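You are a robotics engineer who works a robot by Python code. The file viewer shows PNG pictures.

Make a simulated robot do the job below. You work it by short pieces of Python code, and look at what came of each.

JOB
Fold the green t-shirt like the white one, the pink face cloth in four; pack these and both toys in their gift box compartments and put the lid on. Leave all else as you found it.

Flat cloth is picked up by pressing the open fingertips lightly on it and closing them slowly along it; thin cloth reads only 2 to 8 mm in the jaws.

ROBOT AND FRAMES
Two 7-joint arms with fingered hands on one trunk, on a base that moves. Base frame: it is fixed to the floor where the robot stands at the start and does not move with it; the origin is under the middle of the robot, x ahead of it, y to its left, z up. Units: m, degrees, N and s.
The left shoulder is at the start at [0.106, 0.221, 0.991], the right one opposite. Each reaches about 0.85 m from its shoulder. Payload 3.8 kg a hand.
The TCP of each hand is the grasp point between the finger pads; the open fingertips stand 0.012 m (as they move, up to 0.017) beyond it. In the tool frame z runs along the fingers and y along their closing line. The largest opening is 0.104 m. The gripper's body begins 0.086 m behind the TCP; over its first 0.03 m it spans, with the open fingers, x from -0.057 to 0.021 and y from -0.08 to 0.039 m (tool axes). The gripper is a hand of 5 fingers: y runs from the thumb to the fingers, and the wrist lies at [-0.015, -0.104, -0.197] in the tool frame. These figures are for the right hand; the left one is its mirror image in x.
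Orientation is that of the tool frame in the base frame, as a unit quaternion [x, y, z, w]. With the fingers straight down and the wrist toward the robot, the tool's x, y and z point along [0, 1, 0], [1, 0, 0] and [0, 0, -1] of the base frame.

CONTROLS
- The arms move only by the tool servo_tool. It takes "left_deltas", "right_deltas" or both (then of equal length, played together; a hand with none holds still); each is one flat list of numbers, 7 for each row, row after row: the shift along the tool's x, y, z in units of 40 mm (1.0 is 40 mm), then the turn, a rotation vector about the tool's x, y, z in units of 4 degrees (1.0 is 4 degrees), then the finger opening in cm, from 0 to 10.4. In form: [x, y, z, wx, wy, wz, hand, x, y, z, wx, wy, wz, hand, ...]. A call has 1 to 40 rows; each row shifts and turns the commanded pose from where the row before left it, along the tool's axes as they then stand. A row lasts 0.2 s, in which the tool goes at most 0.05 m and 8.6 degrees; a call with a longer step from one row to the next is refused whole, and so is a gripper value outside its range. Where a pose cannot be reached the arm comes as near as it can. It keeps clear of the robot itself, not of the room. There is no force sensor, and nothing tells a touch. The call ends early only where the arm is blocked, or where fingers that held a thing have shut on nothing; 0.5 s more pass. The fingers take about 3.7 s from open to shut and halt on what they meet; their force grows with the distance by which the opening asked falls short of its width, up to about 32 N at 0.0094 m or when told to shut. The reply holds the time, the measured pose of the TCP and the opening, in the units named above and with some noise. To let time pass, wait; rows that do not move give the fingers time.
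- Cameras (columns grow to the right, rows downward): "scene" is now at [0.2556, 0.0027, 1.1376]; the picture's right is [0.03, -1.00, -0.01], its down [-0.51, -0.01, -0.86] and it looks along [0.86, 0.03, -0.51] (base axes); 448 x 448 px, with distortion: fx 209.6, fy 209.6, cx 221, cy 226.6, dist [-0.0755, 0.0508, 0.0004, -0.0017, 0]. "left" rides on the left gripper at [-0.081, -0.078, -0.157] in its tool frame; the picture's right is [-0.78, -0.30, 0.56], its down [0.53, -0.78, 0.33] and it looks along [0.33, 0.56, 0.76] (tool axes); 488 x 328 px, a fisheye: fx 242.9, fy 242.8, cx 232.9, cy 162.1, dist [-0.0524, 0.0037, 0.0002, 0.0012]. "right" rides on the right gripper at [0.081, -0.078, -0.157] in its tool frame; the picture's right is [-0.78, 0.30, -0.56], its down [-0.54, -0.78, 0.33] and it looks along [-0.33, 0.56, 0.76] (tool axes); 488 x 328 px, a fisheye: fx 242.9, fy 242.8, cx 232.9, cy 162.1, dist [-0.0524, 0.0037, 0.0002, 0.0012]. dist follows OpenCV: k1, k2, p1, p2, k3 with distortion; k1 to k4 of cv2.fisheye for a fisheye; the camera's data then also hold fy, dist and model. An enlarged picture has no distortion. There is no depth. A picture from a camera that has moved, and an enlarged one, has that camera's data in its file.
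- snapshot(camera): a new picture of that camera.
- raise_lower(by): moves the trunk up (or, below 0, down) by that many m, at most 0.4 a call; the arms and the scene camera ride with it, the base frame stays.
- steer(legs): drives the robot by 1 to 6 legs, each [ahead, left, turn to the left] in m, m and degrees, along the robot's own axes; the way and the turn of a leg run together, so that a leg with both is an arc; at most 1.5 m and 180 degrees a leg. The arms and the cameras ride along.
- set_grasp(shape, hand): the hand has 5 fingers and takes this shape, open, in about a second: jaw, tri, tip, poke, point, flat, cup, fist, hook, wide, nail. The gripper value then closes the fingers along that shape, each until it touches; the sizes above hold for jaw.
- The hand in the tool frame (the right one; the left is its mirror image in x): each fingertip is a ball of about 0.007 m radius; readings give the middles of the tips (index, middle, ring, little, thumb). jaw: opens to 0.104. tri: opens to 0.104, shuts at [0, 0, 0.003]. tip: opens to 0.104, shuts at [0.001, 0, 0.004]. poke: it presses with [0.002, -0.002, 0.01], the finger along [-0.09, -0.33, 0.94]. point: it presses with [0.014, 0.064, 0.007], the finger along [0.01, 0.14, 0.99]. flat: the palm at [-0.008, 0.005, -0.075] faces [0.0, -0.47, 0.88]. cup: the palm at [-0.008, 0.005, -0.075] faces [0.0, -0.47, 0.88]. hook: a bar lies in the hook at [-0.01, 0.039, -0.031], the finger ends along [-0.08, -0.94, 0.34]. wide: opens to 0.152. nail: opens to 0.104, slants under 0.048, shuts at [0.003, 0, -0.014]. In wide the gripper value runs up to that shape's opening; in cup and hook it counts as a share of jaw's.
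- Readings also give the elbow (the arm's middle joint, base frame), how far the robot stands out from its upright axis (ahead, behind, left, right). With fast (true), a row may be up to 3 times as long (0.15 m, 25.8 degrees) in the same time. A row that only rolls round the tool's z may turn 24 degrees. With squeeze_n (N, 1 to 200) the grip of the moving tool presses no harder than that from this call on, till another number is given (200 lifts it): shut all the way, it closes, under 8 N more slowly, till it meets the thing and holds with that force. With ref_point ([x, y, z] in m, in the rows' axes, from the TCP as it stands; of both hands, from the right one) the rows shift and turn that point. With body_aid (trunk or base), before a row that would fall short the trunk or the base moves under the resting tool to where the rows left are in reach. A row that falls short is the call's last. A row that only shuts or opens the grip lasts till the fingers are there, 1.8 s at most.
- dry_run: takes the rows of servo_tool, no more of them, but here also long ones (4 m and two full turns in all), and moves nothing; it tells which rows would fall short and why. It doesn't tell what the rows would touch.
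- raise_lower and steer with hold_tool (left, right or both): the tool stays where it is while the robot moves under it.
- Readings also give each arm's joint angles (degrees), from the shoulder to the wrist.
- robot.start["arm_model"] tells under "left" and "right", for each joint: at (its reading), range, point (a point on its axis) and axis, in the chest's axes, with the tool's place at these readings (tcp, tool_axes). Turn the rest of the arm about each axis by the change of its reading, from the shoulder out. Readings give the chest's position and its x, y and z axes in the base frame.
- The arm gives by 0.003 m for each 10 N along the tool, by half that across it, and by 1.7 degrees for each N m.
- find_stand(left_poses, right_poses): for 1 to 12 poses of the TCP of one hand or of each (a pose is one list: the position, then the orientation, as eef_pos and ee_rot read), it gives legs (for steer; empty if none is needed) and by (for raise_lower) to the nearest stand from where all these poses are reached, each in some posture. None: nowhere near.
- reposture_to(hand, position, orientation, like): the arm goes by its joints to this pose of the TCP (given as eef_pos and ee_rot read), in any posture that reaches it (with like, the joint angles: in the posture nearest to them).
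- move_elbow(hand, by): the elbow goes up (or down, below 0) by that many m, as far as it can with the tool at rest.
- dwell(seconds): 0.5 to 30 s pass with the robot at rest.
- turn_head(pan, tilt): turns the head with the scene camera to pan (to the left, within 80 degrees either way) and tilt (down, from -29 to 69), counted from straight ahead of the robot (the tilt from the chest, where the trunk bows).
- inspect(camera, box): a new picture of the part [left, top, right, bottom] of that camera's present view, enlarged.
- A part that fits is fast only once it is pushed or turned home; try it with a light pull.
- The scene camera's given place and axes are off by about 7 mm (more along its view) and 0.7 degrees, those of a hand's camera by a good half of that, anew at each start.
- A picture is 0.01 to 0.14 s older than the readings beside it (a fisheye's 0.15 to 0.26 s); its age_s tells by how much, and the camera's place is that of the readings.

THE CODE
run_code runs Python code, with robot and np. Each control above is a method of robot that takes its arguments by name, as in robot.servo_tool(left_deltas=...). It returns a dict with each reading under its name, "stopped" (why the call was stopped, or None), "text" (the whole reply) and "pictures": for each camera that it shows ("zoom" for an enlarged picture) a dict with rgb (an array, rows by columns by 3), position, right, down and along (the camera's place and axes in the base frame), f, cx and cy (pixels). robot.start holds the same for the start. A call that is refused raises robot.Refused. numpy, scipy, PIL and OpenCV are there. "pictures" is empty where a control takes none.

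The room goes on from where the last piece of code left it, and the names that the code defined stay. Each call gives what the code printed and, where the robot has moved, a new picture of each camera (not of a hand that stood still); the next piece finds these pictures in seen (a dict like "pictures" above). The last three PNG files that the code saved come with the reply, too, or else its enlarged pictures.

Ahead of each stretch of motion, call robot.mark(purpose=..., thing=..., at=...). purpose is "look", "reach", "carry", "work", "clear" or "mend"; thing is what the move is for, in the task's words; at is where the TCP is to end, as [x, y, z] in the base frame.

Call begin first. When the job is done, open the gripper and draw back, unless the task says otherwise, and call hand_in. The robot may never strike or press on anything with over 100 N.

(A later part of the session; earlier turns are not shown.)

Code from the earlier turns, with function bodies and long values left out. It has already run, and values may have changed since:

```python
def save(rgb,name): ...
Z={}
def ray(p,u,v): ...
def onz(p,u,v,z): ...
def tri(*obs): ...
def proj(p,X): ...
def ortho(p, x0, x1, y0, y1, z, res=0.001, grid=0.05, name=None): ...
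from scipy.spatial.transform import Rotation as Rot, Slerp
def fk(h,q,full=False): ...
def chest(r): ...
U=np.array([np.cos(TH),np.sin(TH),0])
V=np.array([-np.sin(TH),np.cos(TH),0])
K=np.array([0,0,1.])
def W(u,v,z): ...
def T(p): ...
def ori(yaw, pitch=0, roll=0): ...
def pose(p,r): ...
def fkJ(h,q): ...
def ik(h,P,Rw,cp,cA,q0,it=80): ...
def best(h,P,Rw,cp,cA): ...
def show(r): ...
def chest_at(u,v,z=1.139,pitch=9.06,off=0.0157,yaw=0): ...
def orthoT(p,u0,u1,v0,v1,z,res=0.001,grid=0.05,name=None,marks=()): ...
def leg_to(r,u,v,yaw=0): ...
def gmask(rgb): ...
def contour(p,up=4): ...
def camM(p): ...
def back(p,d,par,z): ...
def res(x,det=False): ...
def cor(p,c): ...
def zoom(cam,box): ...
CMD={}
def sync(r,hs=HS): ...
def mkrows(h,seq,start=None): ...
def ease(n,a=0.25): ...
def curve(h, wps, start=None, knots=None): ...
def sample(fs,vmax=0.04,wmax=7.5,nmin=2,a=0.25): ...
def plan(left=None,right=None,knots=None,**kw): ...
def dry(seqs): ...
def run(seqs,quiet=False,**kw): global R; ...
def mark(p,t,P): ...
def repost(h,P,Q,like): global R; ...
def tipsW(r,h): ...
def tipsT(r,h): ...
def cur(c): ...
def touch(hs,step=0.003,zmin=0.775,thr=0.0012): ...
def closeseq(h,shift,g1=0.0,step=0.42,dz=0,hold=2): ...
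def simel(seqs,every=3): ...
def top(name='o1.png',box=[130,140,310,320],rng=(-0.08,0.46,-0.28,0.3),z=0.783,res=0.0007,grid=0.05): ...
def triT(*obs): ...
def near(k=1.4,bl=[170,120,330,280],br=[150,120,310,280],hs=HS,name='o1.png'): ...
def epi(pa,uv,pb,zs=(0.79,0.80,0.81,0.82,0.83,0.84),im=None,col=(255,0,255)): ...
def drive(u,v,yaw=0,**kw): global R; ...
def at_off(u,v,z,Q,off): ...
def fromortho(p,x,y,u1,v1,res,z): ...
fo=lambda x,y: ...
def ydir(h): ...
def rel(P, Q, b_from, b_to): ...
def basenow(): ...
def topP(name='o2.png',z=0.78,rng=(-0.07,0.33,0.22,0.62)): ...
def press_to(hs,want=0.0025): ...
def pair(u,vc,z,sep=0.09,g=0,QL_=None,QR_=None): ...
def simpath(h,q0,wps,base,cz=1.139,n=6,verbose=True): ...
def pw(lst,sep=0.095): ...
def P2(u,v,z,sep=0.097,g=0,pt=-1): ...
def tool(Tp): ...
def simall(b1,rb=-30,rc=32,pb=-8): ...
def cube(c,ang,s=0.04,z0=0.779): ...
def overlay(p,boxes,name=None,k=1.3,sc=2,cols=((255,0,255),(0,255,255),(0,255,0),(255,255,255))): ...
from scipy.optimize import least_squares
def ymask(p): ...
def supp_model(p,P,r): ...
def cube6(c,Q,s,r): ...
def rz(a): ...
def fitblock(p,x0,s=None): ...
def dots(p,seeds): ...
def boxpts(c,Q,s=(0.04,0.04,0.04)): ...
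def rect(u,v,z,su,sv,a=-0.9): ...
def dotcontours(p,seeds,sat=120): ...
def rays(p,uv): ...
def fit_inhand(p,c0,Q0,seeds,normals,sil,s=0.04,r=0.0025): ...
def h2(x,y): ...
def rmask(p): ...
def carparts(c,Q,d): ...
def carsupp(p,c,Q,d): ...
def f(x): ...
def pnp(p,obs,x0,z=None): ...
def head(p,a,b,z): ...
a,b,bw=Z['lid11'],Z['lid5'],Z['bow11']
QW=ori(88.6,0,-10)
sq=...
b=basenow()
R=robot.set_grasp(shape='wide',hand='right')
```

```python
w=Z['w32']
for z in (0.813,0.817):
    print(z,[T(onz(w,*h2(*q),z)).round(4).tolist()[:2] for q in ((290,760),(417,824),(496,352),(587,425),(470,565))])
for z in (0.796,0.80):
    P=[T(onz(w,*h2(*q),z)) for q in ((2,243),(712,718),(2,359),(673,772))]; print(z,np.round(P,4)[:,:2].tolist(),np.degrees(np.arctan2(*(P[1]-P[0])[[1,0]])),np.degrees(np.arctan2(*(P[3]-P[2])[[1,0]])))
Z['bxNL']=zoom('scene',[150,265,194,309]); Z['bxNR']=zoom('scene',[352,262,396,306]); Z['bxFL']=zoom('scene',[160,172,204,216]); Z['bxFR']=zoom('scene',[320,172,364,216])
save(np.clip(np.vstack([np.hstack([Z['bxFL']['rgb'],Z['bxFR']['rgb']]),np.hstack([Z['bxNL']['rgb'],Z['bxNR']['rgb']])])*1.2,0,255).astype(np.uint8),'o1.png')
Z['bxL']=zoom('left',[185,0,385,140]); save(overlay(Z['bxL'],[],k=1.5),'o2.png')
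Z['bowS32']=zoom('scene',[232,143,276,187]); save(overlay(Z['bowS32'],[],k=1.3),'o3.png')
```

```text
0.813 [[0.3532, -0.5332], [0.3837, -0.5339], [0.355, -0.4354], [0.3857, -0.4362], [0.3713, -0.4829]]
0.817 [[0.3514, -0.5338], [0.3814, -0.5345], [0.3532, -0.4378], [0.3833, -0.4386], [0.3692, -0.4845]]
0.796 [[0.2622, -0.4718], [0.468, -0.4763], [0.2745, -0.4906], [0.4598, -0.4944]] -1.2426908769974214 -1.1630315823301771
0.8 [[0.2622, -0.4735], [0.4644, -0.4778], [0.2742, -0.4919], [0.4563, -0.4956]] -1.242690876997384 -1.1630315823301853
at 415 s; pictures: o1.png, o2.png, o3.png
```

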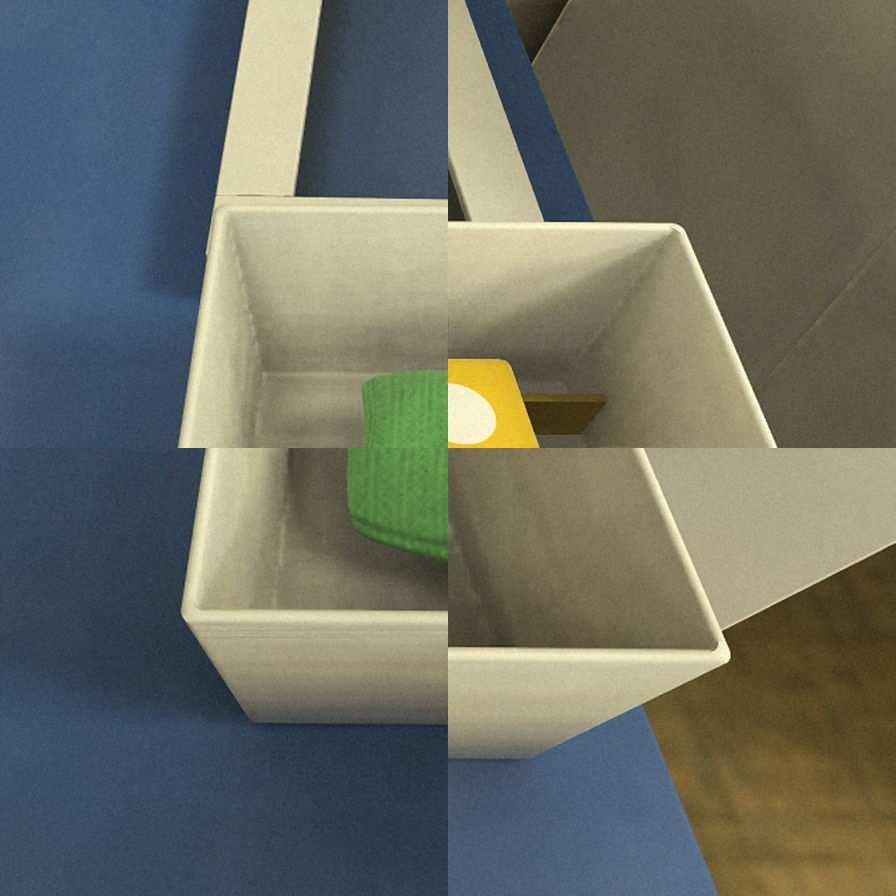

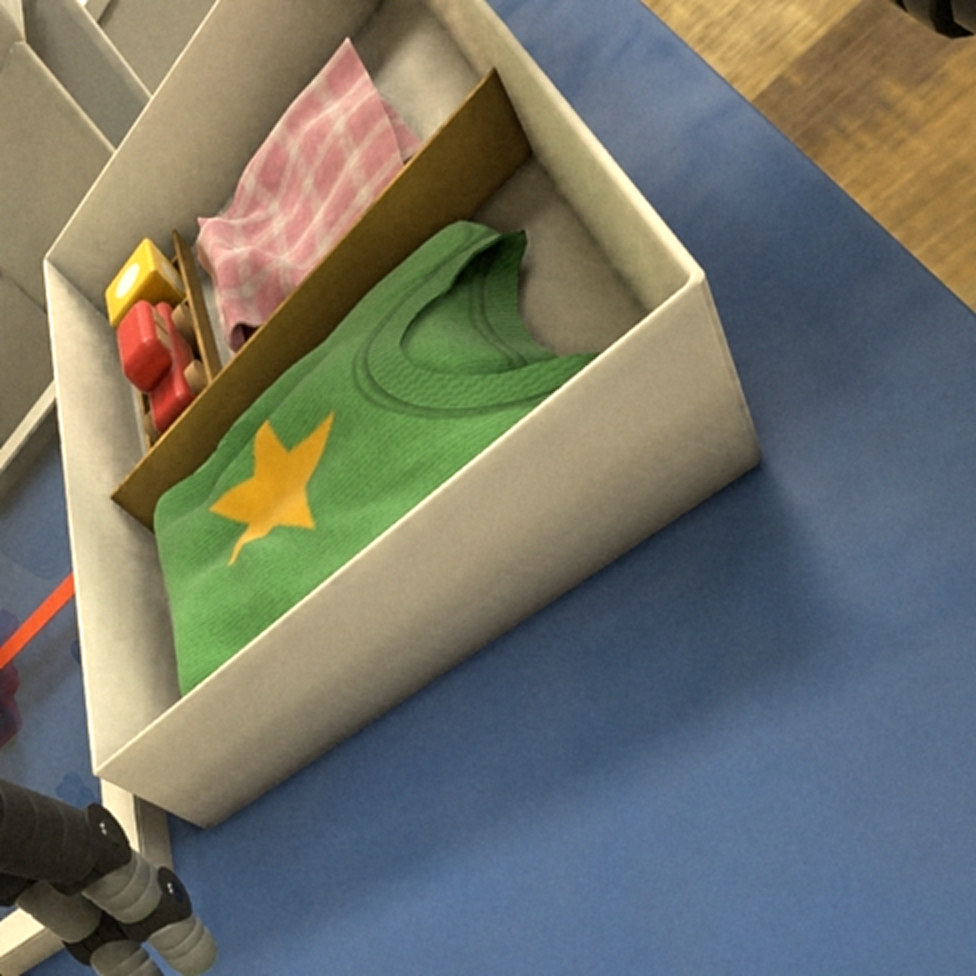

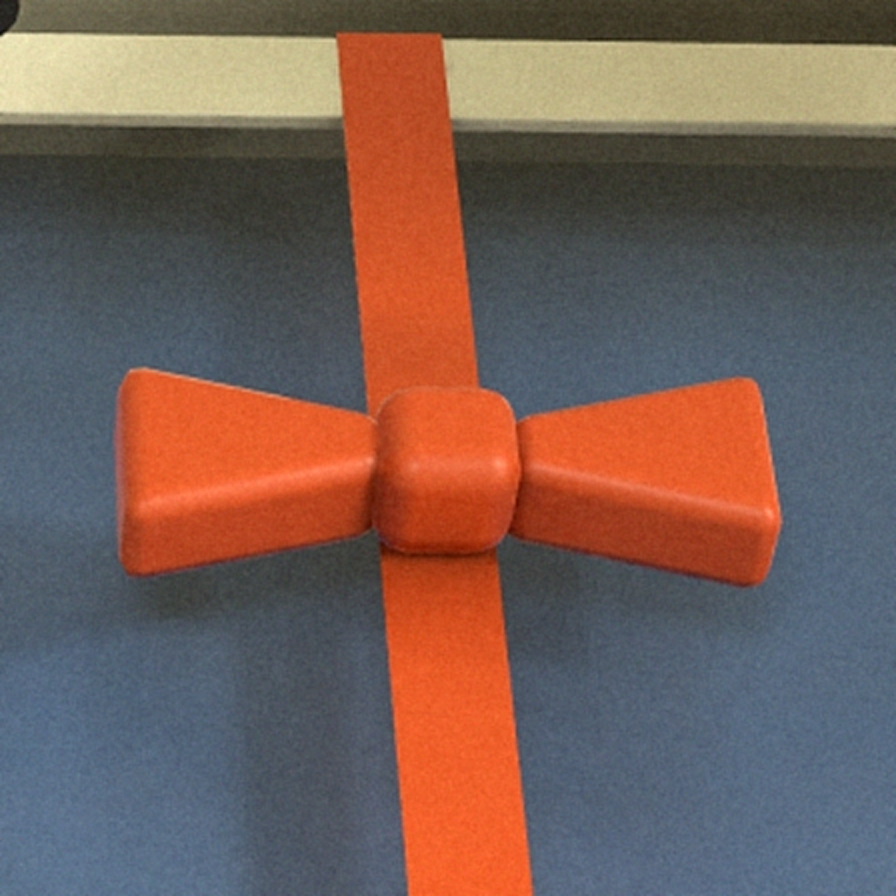

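```python
QW=ori(88.7,0,-10)
sq=plan(right=[(W(0.3695,-0.4865,0.832),QW,12.2)],vmax=0.01,nmin=8)
run(sq)
Z['w33']=zoom('right',[120,105,300,285]); save(overlay(Z['w33'],[],k=1.5),'o1.png')
Z['bowS33']=zoom('scene',[222,128,286,192]); save(overlay(Z['bowS33'],[],k=1.3),'o2.png')
print(np.round(tipsT(R,'right'),4))
```

```text
right t 416.8 T [ 0.3694 -0.4862  0.8333] err mm [-0.1  0.3  1.3] rot [ 0.2 -0.4 -0.2] w 0.1234 
   tips [[0.0062, 0.0668, -0.0018], [-0.0109, 0.0682, -0.0015], [-0.0282, 0.0685, -0.0052], [-0.0006, -0.0683, -0.004]] 
   q [83.2, 25.0, -77.9, 50.9, 107.9, -62.7, -76.6] elb [ 0.038 -0.702  1.066]
[[ 0.3644 -0.4193  0.8337]
 [ 0.3813 -0.4182  0.8365]
 [ 0.3976 -0.4183  0.8432]
 [ 0.4082 -0.4214  0.8666]
 [ 0.3679 -0.5545  0.8376]]
at 417 s; pictures: scene, right, o1.png, o2.png
```

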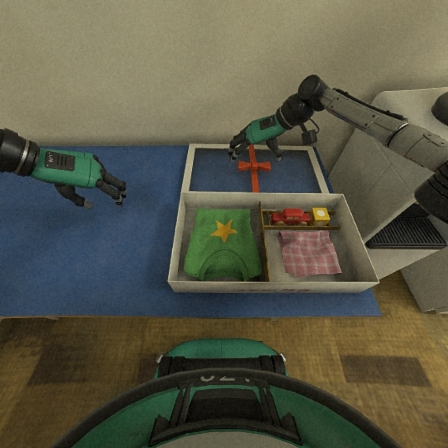

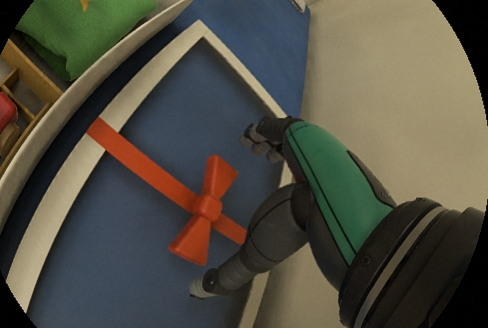

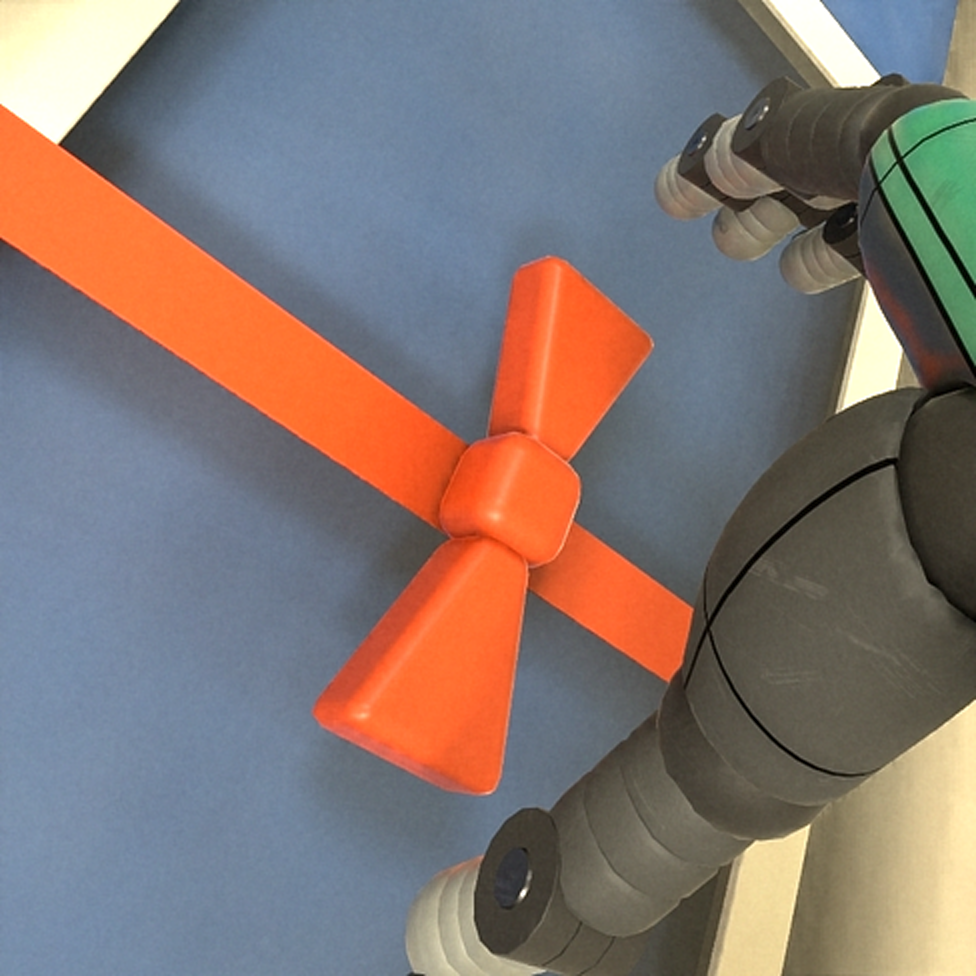

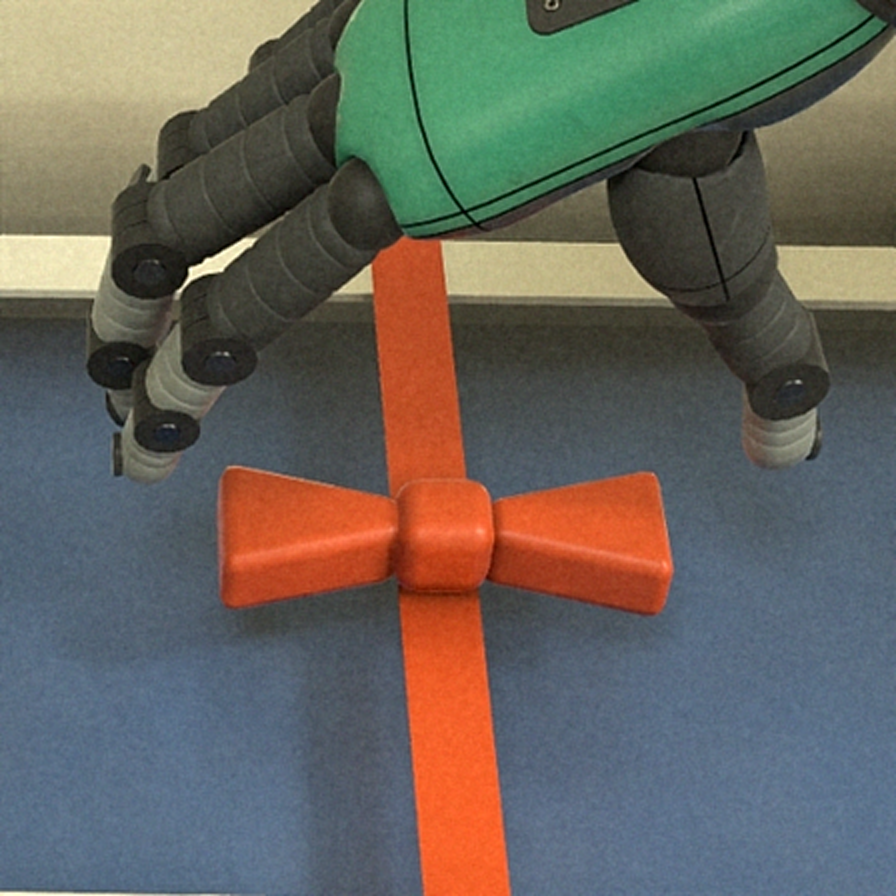

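```python
w2,w3,s3=Z['w32'],Z['w33'],Z['bowS33']
for nm,a,b,c in (('L far top',(589,424),(653,343),(229,467)),('L near top',(497,350),(556,257),None),('R far top',(417,826),(493,793),(655,474)),('R near bottom',(254,756),(313,712),(657,611)),('R near top',(292,758),(365,714),(665,568)),('ribbon/frame',(27,258),(57,143),None)):
    print(nm,triT((w2,*h2(*a)),(w3,*h2(*b))), triT((w3,*h2(*b)),(s3,*h2(*c))) if c else '')
print('thumb',triT((w3,*h2(458,930)),(s3,*h2(777,436))),'index',triT((w3,*h2(686,186)),(s3,*h2(150,455))))
```

```text
L far top (array([ 0.3868, -0.435 ,  0.8119]), [0.0001, 0.0001]) (array([ 0.3835, -0.4392,  0.8202]), [0.0026, 0.0026])
L near top (array([ 0.3565, -0.4323,  0.8093]), [0.0002, 0.0002]) 
R far top (array([ 0.3845, -0.5342,  0.812 ]), [0.0002, 0.0002]) (array([ 0.3796, -0.5347,  0.822 ]), [0.0024, 0.0024])
R near bottom (array([ 0.3518, -0.5333,  0.8001]), [0.0, 0.0]) (array([ 0.348 , -0.5335,  0.8111]), [0.0023, 0.0023])
R near top (array([ 0.3514, -0.5333,  0.8174]), [0.0001, 0.0001]) (array([ 0.3504, -0.5329,  0.8216]), [0.0016, 0.0016])
ribbon/frame (array([ 0.2669, -0.4727,  0.7986]), [0.0, 0.0]) 
thumb (array([ 0.366 , -0.5554,  0.843 ]), [0.0029, 0.0029]) index (array([ 0.3619, -0.4194,  0.8417]), [0.0021, 0.0021])
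at 417 s; pictures: none, as the robot has not moved
```

```python
QW=ori(88.7,0,-6); PW=W(0.3678,-0.4865,0.8108)
sq=plan(right=[(PW,QW,11.8)],vmax=0.006,nmin=5)
run(sq,quiet=True); print(T(R['right_eef_pos']),R['right_gripper_width']); print(np.round(tipsT(R,'right'),4))
cs=[(PW,QW,g) for g in (11.5,11.2,10.9,10.6,10.3,10.0,9.6,9.0,8.0,7.0,7.0)]
run({'right':cs},squeeze_n=22)
Z['w34']=zoom('right',[130,115,300,285]); save(overlay(Z['w34'],[],k=1.5),'o1.png')
Z['bowS34']=zoom('scene',[222,128,286,192]); save(overlay(Z['bowS34'],[],k=1.3),'o2.png')
print(np.round(tipsT(R,'right'),4)); R34=R
```

```text
[ 0.3674 -0.486   0.812 ] 0.1195
[[ 0.3623 -0.4196  0.8136]
 [ 0.3793 -0.4202  0.8133]
 [ 0.3949 -0.4189  0.8185]
 [ 0.409  -0.4226  0.84  ]
 [ 0.3659 -0.5514  0.8154]]
right t 421.9 T [ 0.3675 -0.4859  0.8122] err mm [-0.3  0.6  1.4] rot [ 0.1 -0.1 -0.2] w 0.0994 
   tips [[0.0055, 0.0611, 0.0006], [-0.0104, 0.0612, 0.0029], [-0.0279, 0.0567, 0.0008], [-0.0005, -0.0496, 0.0026]] 
   q [82.2, 19.8, -77.1, 40.9, 109.5, -66.7, -80.3] elb [ 0.045 -0.676  1.059]
[[ 0.3632 -0.4247  0.8109]
 [ 0.3792 -0.4249  0.8103]
 [ 0.3963 -0.4297  0.8142]
 [ 0.409  -0.4317  0.8349]
 [ 0.3673 -0.5355  0.8098]]
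at 422 s; pictures: scene, right, o1.png, o2.png
```

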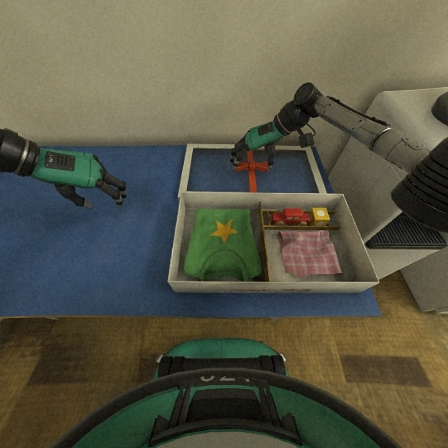

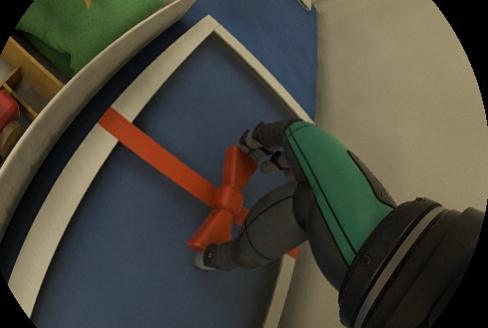

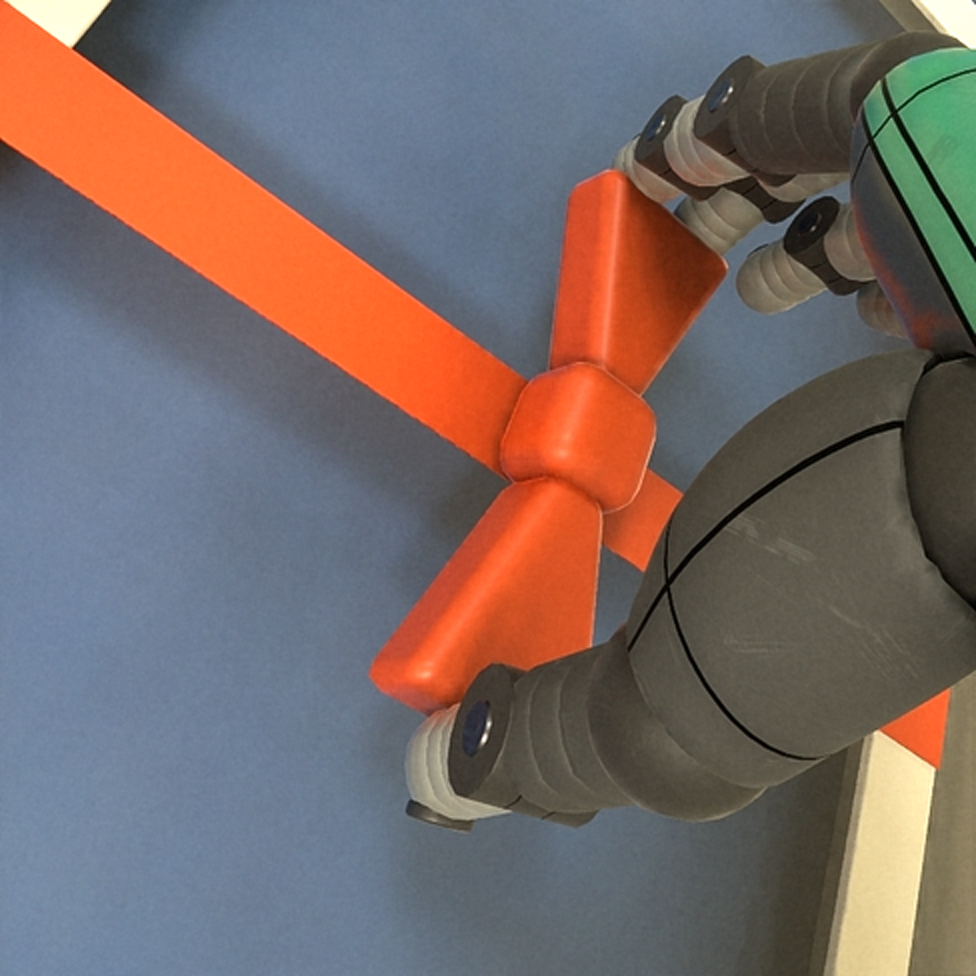

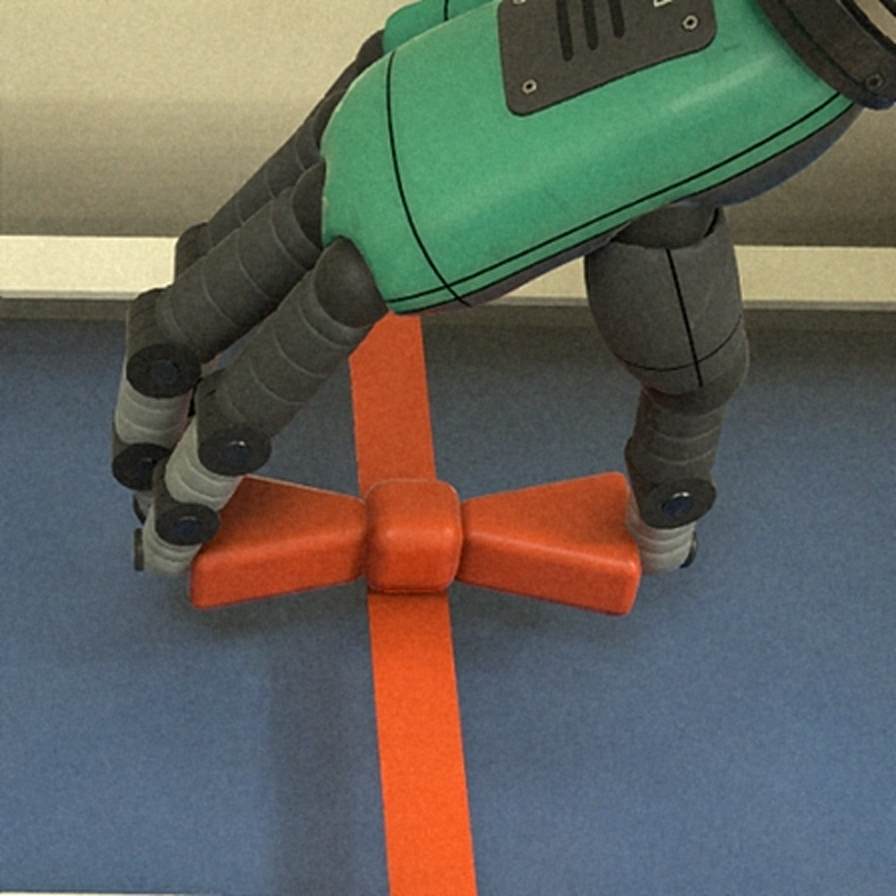

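```python
mark('carry','gift box lid',W(0.11,-0.494,0.86))
cs=[(PW+z*K,QW,7.0) for z in (0.003,0.008,0.015,0.024,0.035,0.047,0.059,0.070,0.078,0.083)]
run({'right':cs})
Z['w35']=zoom('right',[130,115,300,285]); save(np.hstack([np.clip(Z[k]['rgb']*1.4,0,255).astype(np.uint8) for k in ('w34','w35')]),'o1.png')
Z['lidS35']=zoom('scene',[160,90,360,250]); save(overlay(Z['lidS35'],[],k=1.3),'o2.png')
```

```text
right t 424.4 T [ 0.3672 -0.4861  0.895 ] err mm [-0.6  0.4  1.2] rot [ 0.2 -0.2 -0.1] w 0.0994 
   tips [[0.0055, 0.0611, 0.0006], [-0.0104, 0.0612, 0.0029], [-0.0279, 0.0567, 0.0008], [-0.0014, -0.0492, 0.0034]] 
   q [89.7, 23.9, -77.8, 48.8, 110.4, -71.2, -72.3] elb [ 0.047 -0.696  1.096]
at 424 s; pictures: scene, right, o1.png, o2.png
```

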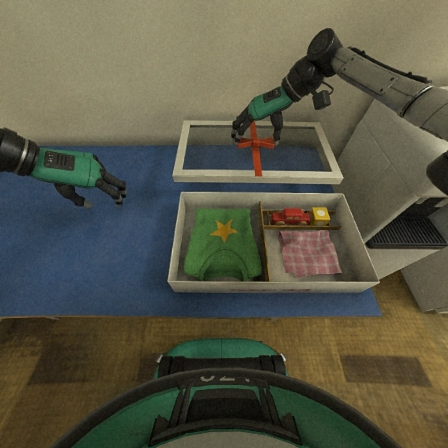

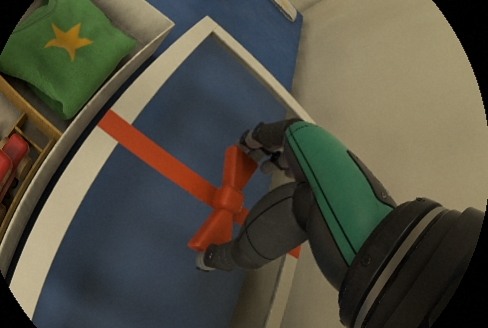

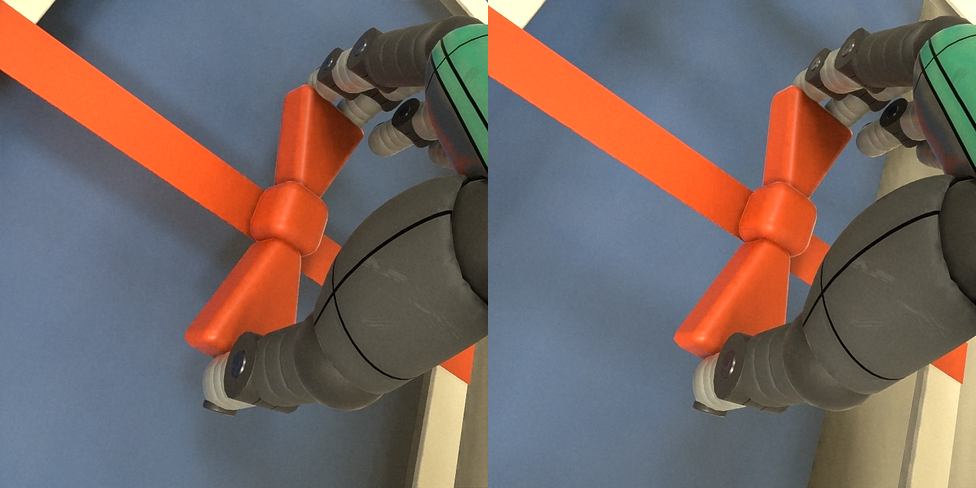

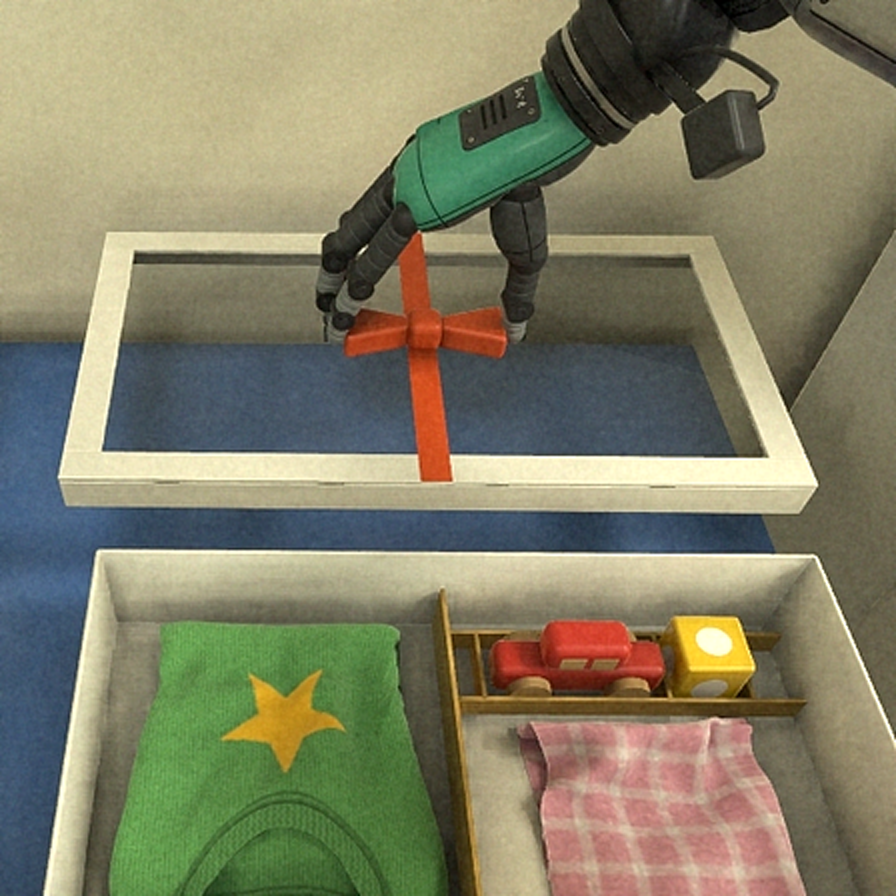

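```python
def corners4(pts,half=20,name='o1.png',k=1.2):
    zs=[zoom('scene',[int(x-half),int(y-half),int(x+half),int(y+half)]) for x,y in pts]
    save(np.clip(np.vstack([np.hstack([zs[0]['rgb'],zs[1]['rgb']]),np.hstack([zs[2]['rgb'],zs[3]['rgb']])])*k,0,255).astype(np.uint8),name); return zs
LC35=corners4([(184,122),(320,122),(173,177),(343,178)])
BX={}
for k,q in (('bxFL',(215,205)),('bxFR',(234,224)),('bxNL',(179,171)),('bxNR',(285,213))):
    BX[k]=T(onz(Z[k],*q,0.846)); print(k,BX[k].round(4))
print('bottom NL',T(onz(Z['bxNL'],248,274,0.779)),'bottom NR',T(onz(Z['bxNR'],82,311,0.779)))
Bp=np.array([BX[k][:2] for k in ('bxFL','bxFR','bxNR','bxNL')]); e=np.roll(Bp,-1,0)-Bp
print(Bp.mean(0),np.linalg.norm(e,axis=1),np.degrees(np.arctan2(e[:,1],e[:,0])))
R35=R
```

```text
bxFL [ 0.2347 -0.2814  0.846 ]
bxFR [ 0.2297 -0.7034  0.846 ]
bxNL [-0.0008 -0.278   0.846 ]
bxNR [-0.0064 -0.7008  0.846 ]
bottom NL [-0.0021 -0.2792  0.779 ] bottom NR [-0.0076 -0.6982  0.779 ]
[ 0.1143 -0.4909] [0.4221 0.2361 0.4229 0.2355] [-90.6732 179.3643  89.2452  -0.8213]
at 424 s; pictures: o1.png
```

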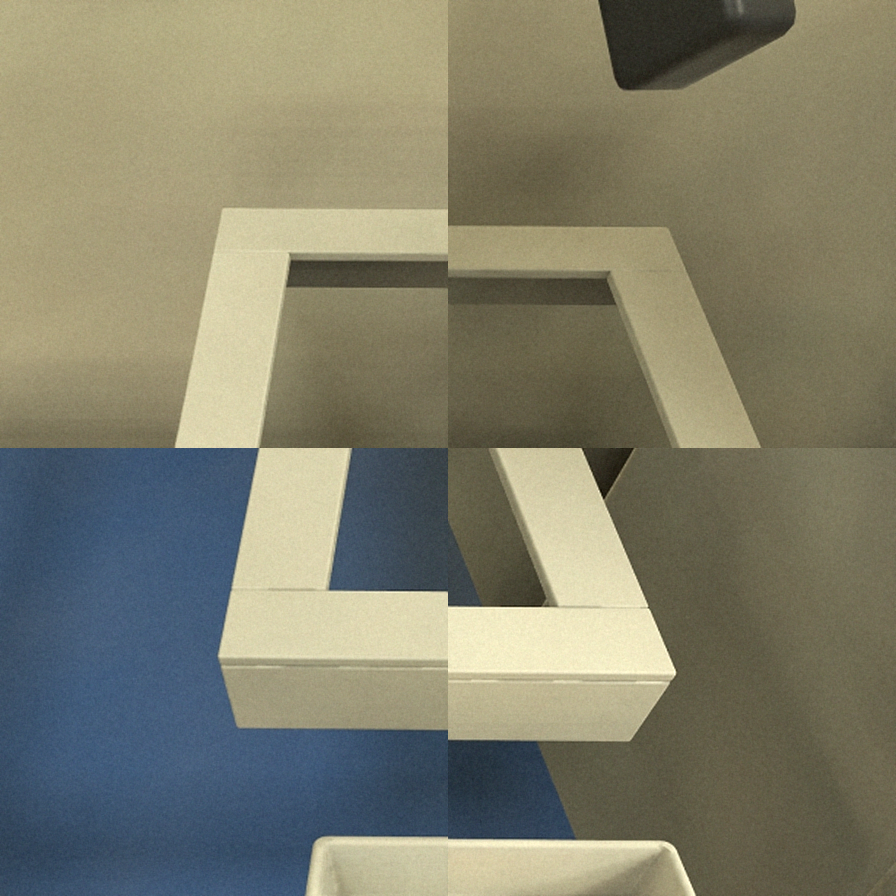

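```python
def lidpts(x,dims):
    Lu,Lv,H=dims; Q=rz(x[3])*Rot.from_rotvec(np.radians([x[4],x[5],0])); c=W(x[0],x[1],x[2])
    loc={'FL':(1,1,0),'FR':(1,-1,0),'NL':(-1,1,0),'NR':(-1,-1,0),'FLb':(1,1,-1),'FRb':(1,-1,-1),'NLb':(-1,1,-1),'NRb':(-1,-1,-1)}
    return {k:c+Q.apply([a*Lu/2,b*Lv/2,h*H]) for k,(a,b,h) in loc.items()}
def fitlid(obs,x0,dims=None,z=None):
    def f(y):
        d=dims or y[6:9]; P=lidpts(y,d); res=[]
        for k,p,px in obs:
            dist=np.linalg.norm(P[k]-np.array(p['position'])); res+=list((np.array(proj(p,P[k])).ravel()-px)*dist/p['f']*1000)
        if z is not None: res.append((y[2]-z)*3000)
        return np.array(res)
    y0=np.r_[x0,[] if dims else [0.244,0.43,0.02]]
    r=least_squares(f,y0,x_scale=[1e-3]*3+[0.3]*3+([] if dims else [1e-3]*3)); return r.x,np.std(r.fun)
obs=[('FL',LC35[0],(222,208)),('FR',LC35[1],(220,227)),('NL',LC35[2],(218,208)),('NR',LC35[3],(229,225)),('NLb',LC35[2],(239,279)),('NRb',LC35[3],(184,293))]
x,e=fitlid(obs,[0.376,-0.48,0.88,-1.3,0,0],z=0.8815); print(x.round(4),e)
print('on table',fitlid([('FL',Z['lid11'],h2(50,345)),('FR',Z['lid11'],h2(751,349)),('NL',Z['lid11'],h2(74,614)),('NLb',Z['lid11'],h2(70,645)),('FL',Z['wS32'],h2(115,214)),('FR',Z['wS32'],h2(588,221))],[0.376,-0.48,0.80,-1.3,0,0],z=0.799))
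```

```text
[ 0.3786 -0.4808  0.8815 -1.1098 -0.2264 -0.795   0.2466  0.4319  0.0224] 0.13568092192095577
on table (array([ 0.3771, -0.487 ,  0.799 , -1.4387, -0.0169, -0.3128,  0.2435,  0.4295,  0.0206]), np.float64(0.31413789067310566))
at 424 s; pictures: none, as the robot has not moved
```

```python
dR=Rot.from_rotvec(np.radians(0.4*K+0.5*V+0.2*U)); QW2=dR*QW
P0=CMD['right'][0]; PW2=P0-0.2637*U-0.0104*V
sq=plan(right=[((P0+PW2)/2+0.006*K,Slerp([0,1],Rot.concatenate([QW,QW2]))(0.5),7.0),(PW2,QW2,7.0)],vmax=0.025,a=0.35)
print(len(sq['right'])); dry(sq); simel(sq)
run(sq)
```

```text
16
dry 16 every row is in reach
right fingertips at the last pose, as now bent (base frame): [[0.749, -0.563, 0.893], [0.766, -0.561, 0.892], [0.783, -0.563, 0.896], [0.797, -0.564, 0.916], [0.769, -0.671, 0.891]]
right elbow min z 1.091 end [-0.099 -0.865  1.103] margin 17 err 0.2 q [ 84.  69. -82. 127.  99. -55. -38.]
right t 427.9 T [ 0.1037 -0.4963  0.8946] err mm [-0.4  0.6  0.8] rot [-0.2 -0.  -0.2] w 0.1 
   tips [[0.0076, 0.0611, 0.0013], [-0.0117, 0.0603, 0.003], [-0.0279, 0.0567, 0.0008], [-0.0002, -0.05, 0.0032]] 
   q [84.2, 68.6, -82.2, 127.2, 99.7, -54.5, -38.5] elb [-0.098 -0.866  1.105]
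at 428 s; pictures: scene, right
```

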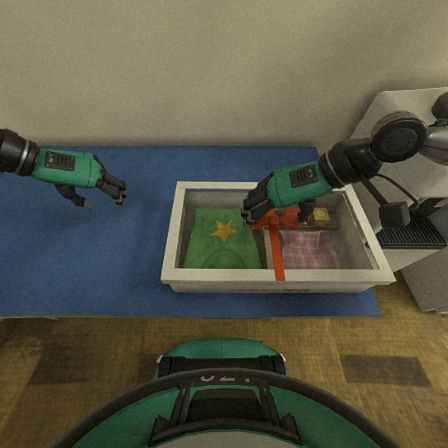

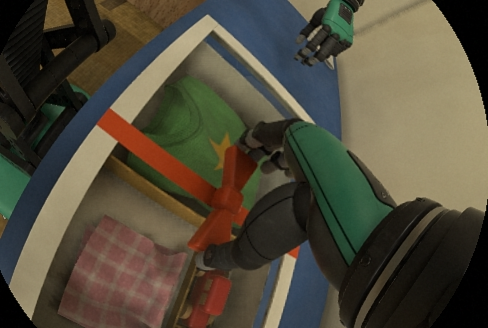

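```python
LC36=corners4([(178,184),(349,187),(164,281),(388,283)])
Z['lL36']=zoom('left',[185,0,385,140]); save(overlay(Z['lL36'],[],k=1.5),'o2.png')
Z['lLn36']=zoom('left',[320,0,380,60]); Z['lLf36']=zoom('left',[178,80,238,140]); save(np.clip(np.hstack([Z['lLf36']['rgb'],Z['lLn36']['rgb']])*1.5,0,255).astype(np.uint8),'o3.png')
print(R['chest position'],R35['chest position'])
```

```text
[0.3781, -0.5608, 1.1407] [0.3784, -0.5605, 1.1401]
at 428 s; pictures: o1.png, o2.png, o3.png
```

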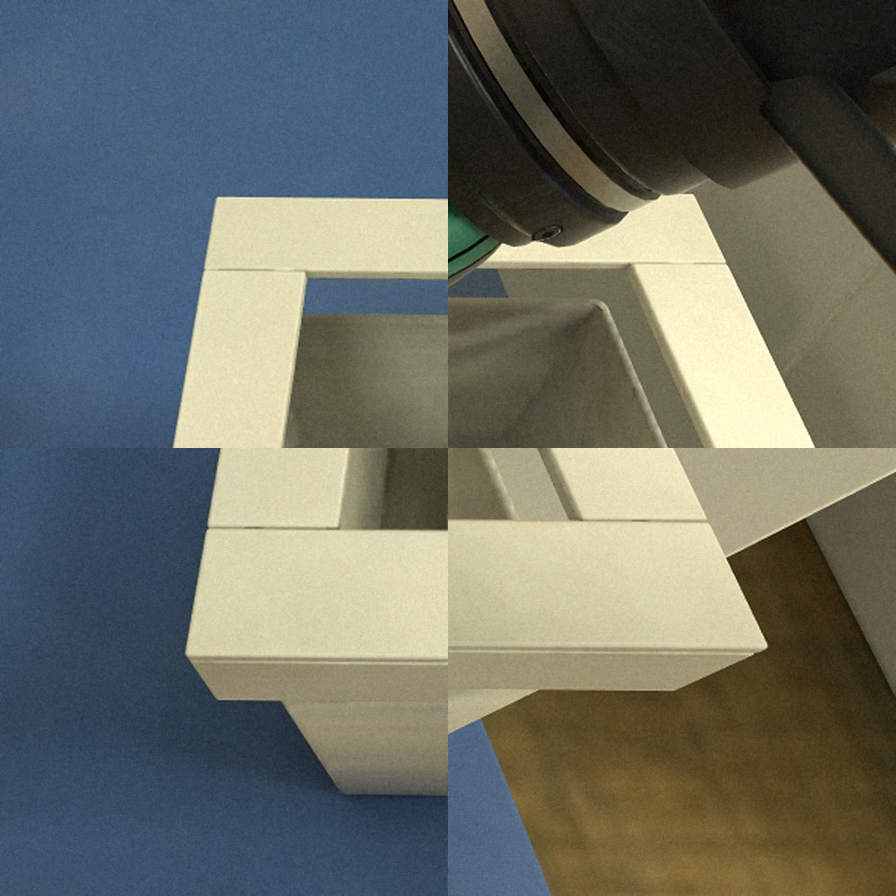

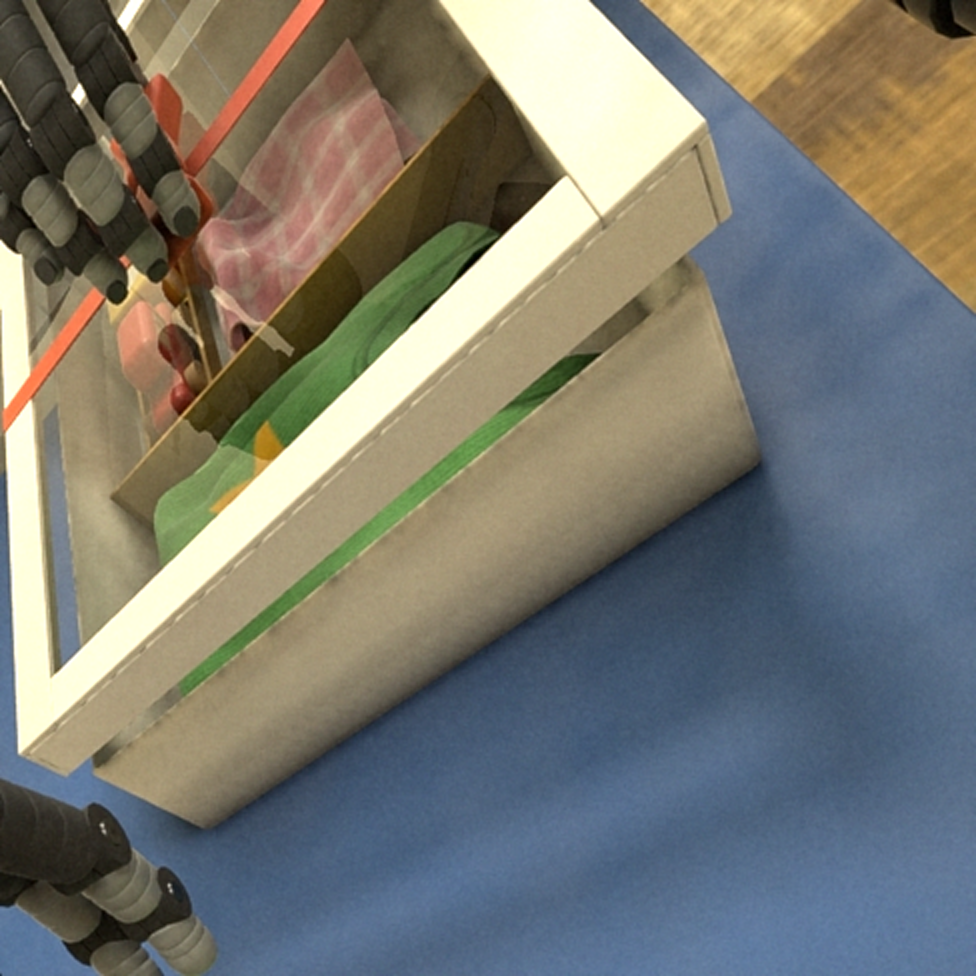

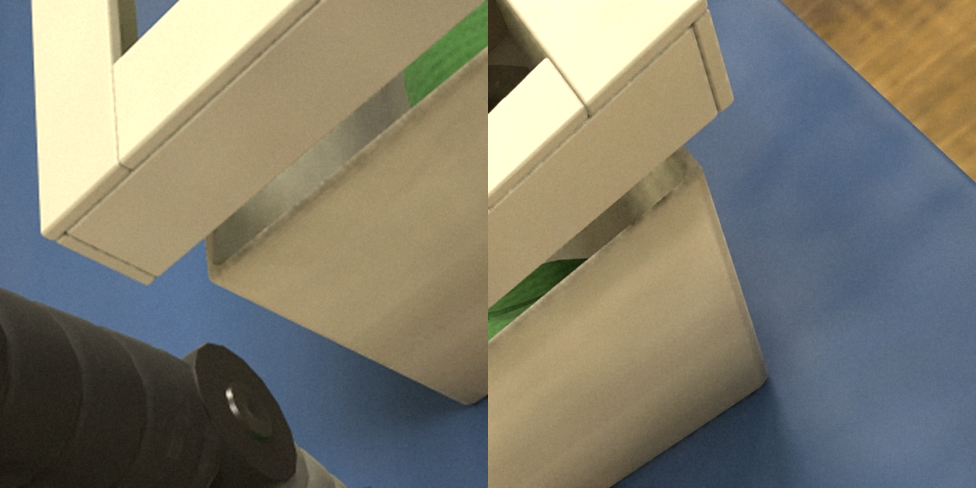

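```python
obsS=[('FL',LC36[0],(216,197)),('FR',LC36[1],(245,194)),('NL',LC36[2],(186,208)),('NR',LC36[3],(320,200)),('NLb',LC36[2],(220,252)),('NRb',LC36[3],(228,243))]
for z in (0.8811,0.883): x,e=fitlid(obsS,[0.114,-0.49,0.88,-0.7,0,0],z=z); print('scene',x.round(4),round(e,2))
# box corners seen now by the scene camera
print('box FR now',T(onz(LC36[1],155,298,0.846)).round(4),'NL bottom now',T(onz(LC36[2],341,346,0.779)).round(4))
# register the left camera on the box
bl=Z['bxL']; hb=0.846
Bx=np.array([0.1143,-0.4909]); ba=-0.72; Bd=(0.2345,0.4215)
def bpt(i,j,z): return W(Bx[0],Bx[1],z)+rz(ba).apply([i*Bd[0]/2,j*Bd[1]/2,0])
ref=[(bpt(-1,1,hb),h2(706,275)),(bpt(1,1,hb),h2(94,777)),(bpt(-1,1,0.779),h2(762,461)),(bpt(1,1,0.779),h2(205,829)),(bpt(1,-1,hb),h2(43,260))]
def moved(p,y):
    q=dict(p); Rr=Rot.from_rotvec(y[3:]); q['position']=np.array(p['position'])+y[:3]
    for k in ('right','down','along'): q[k]=Rr.apply(p[k])
    return q
rr=least_squares(lambda y:np.r_[np.concatenate([np.array(proj(moved(bl,y),X)).ravel()-px for X,px in ref]),y[:3]*100,y[3:]*30],np.zeros(6),x_scale=1e-3); yL=rr.x; print(yL.round(4),rr.fun.round(2))
lL=moved(Z['lL36'],yL)
obsL=[('NL',lL,h2(708,124)),('NLb',lL,h2(731,215)),('FL',lL,h2(19,752)),('FLb',lL,h2(67,776))]
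x,e=fitlid(obsS+obsL,[0.114,-0.49,0.88,-0.7,0,0]); print('joint',x.round(4),round(e,2)); xl=x
```

```text
scene [ 0.1115 -0.4915  0.8811 -0.6175  0.3176  0.4135  0.246   0.4306  0.0222] 0.17
scene [ 0.1103 -0.491   0.883  -0.6175  0.3176  0.4135  0.2448  0.4284  0.022 ] 0.17
box FR now [ 0.2303 -0.7032  0.846 ] NL bottom now [-0.0022 -0.2798  0.779 ]
[ 0.0046 -0.001  -0.0035 -0.0082 -0.0025 -0.0028] [ 0.14  1.48 -0.38 -0.59  0.34 -1.84 -0.48  0.63  0.13  0.11  0.46 -0.1  -0.35 -0.25 -0.07 -0.09]
joint [ 0.1119 -0.4913  0.8806 -0.8598 -0.0539  0.2507  0.2451  0.4303  0.0222] 0.71
at 428 s; pictures: none, as the robot has not moved
```

```python
QW3=Rot.from_rotvec(np.radians(-0.4*V))*QW2; PW3=PW2+0.0026*U+0.0005*V-0.009*K
run(plan(right=[(PW3,QW3,7.0)],vmax=0.004,nmin=4))
LC37=corners4([(178,186),(346,189),(165,282),(384,284)])
Z['lLn37']=zoom('left',[320,0,380,60]); Z['lLf37']=zoom('left',[178,80,238,140]); save(np.clip(np.hstack([Z['lLf37']['rgb'],Z['lLn37']['rgb']])*1.5,0,255).astype(np.uint8),'o3.png')
```

```text
right t 429.0 T [ 0.1058 -0.4952  0.8856] err mm [-0.9  1.2  0.8] rot [-0.2  0.  -0.2] w 0.1 
   tips [[0.0076, 0.0611, 0.0013], [-0.0117, 0.0603, 0.003], [-0.0279, 0.0567, 0.0008], [-0.0002, -0.05, 0.0032]] 
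   q [83.2, 68.2, -82.8, 126.8, 98.3, -53.4, -38.9] elb [-0.097 -0.865  1.102]
at 429 s; pictures: scene, right, o1.png, o3.png
```

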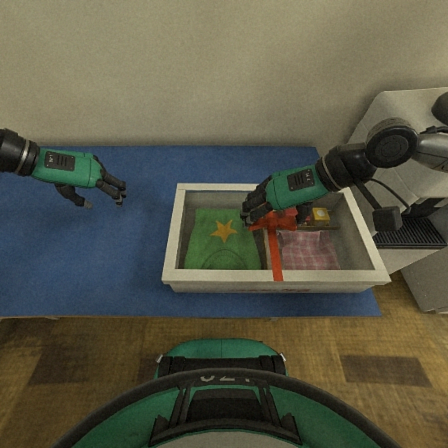

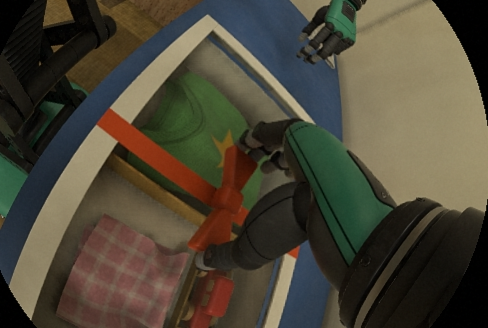

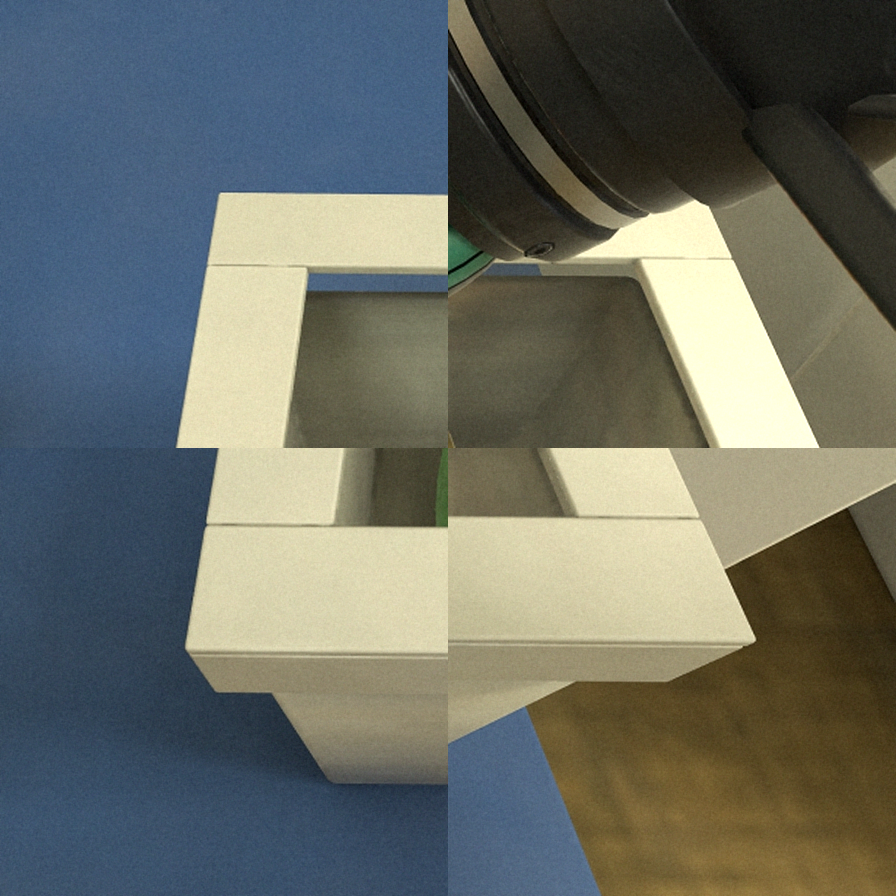

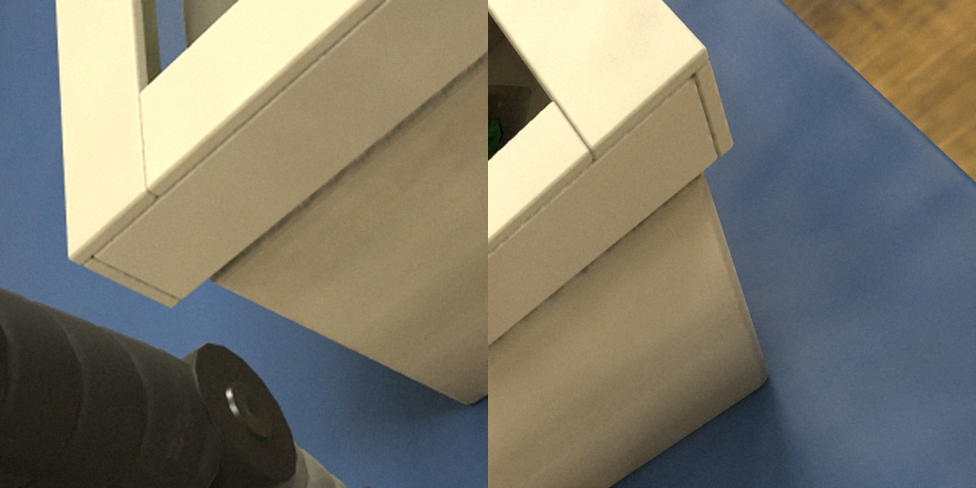

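```python
lf,ln=moved(Z['lLf37'],yL),moved(Z['lLn37'],yL)
obsS=[('FL',LC37[0],(219,192)),('NL',LC37[2],(185,203)),('NR',LC37[3],(309,194)),('NLb',LC37[2],(216,244)),('NRb',LC37[3],(220,234))]
obsL=[('NL',ln,(219,48)),('NLb',ln,(245,147)),('FL',lf,(69,259)),('FLb',lf,(173,307))]
x,e=fitlid(obsS+obsL,[0.114,-0.49,0.872,-0.7,0,0],dims=(0.2451,0.4303,0.0222)); print('joint',x.round(4),round(e,2))
x,e=fitlid(obsS,[0.114,-0.49,0.872,-0.7,0,0],dims=(0.2455,0.4303,0.0222)); print('scene',x.round(4),round(e,2))
# overhang at the left end, from the left camera alone (points put on the plane of the left faces)
def onv(p,px,v):
    o,d_=ray(p,*px); o=np.array(o); n=rz(ba).apply([0,1,0]); t=((W(Bx[0],Bx[1],0)+n*v-o)@n)/(np.array(d_)@n); X=o+t*np.array(d_); return np.r_[(X-W(Bx[0],Bx[1],0))@rz(ba).apply([1,0,0]),X[2]].round(4)
print('lid',onv(ln,(245,147),0.2151),onv(lf,(173,307),0.2151),'box',onv(ln,(216,178),0.2107),onv(lf,(212,281),0.2107))
```

```text
joint [ 0.1141 -0.4905  0.8723 -0.7903  0.1672 -0.0936] 0.49
scene [ 0.1138 -0.4902  0.8727 -0.6952  0.1431 -0.2923] 0.06
lid [-0.1221  0.8503] [0.1225 0.8503] box [-0.117  0.845] [0.1166 0.8456]
at 429 s; pictures: none, as the robot has not moved
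```

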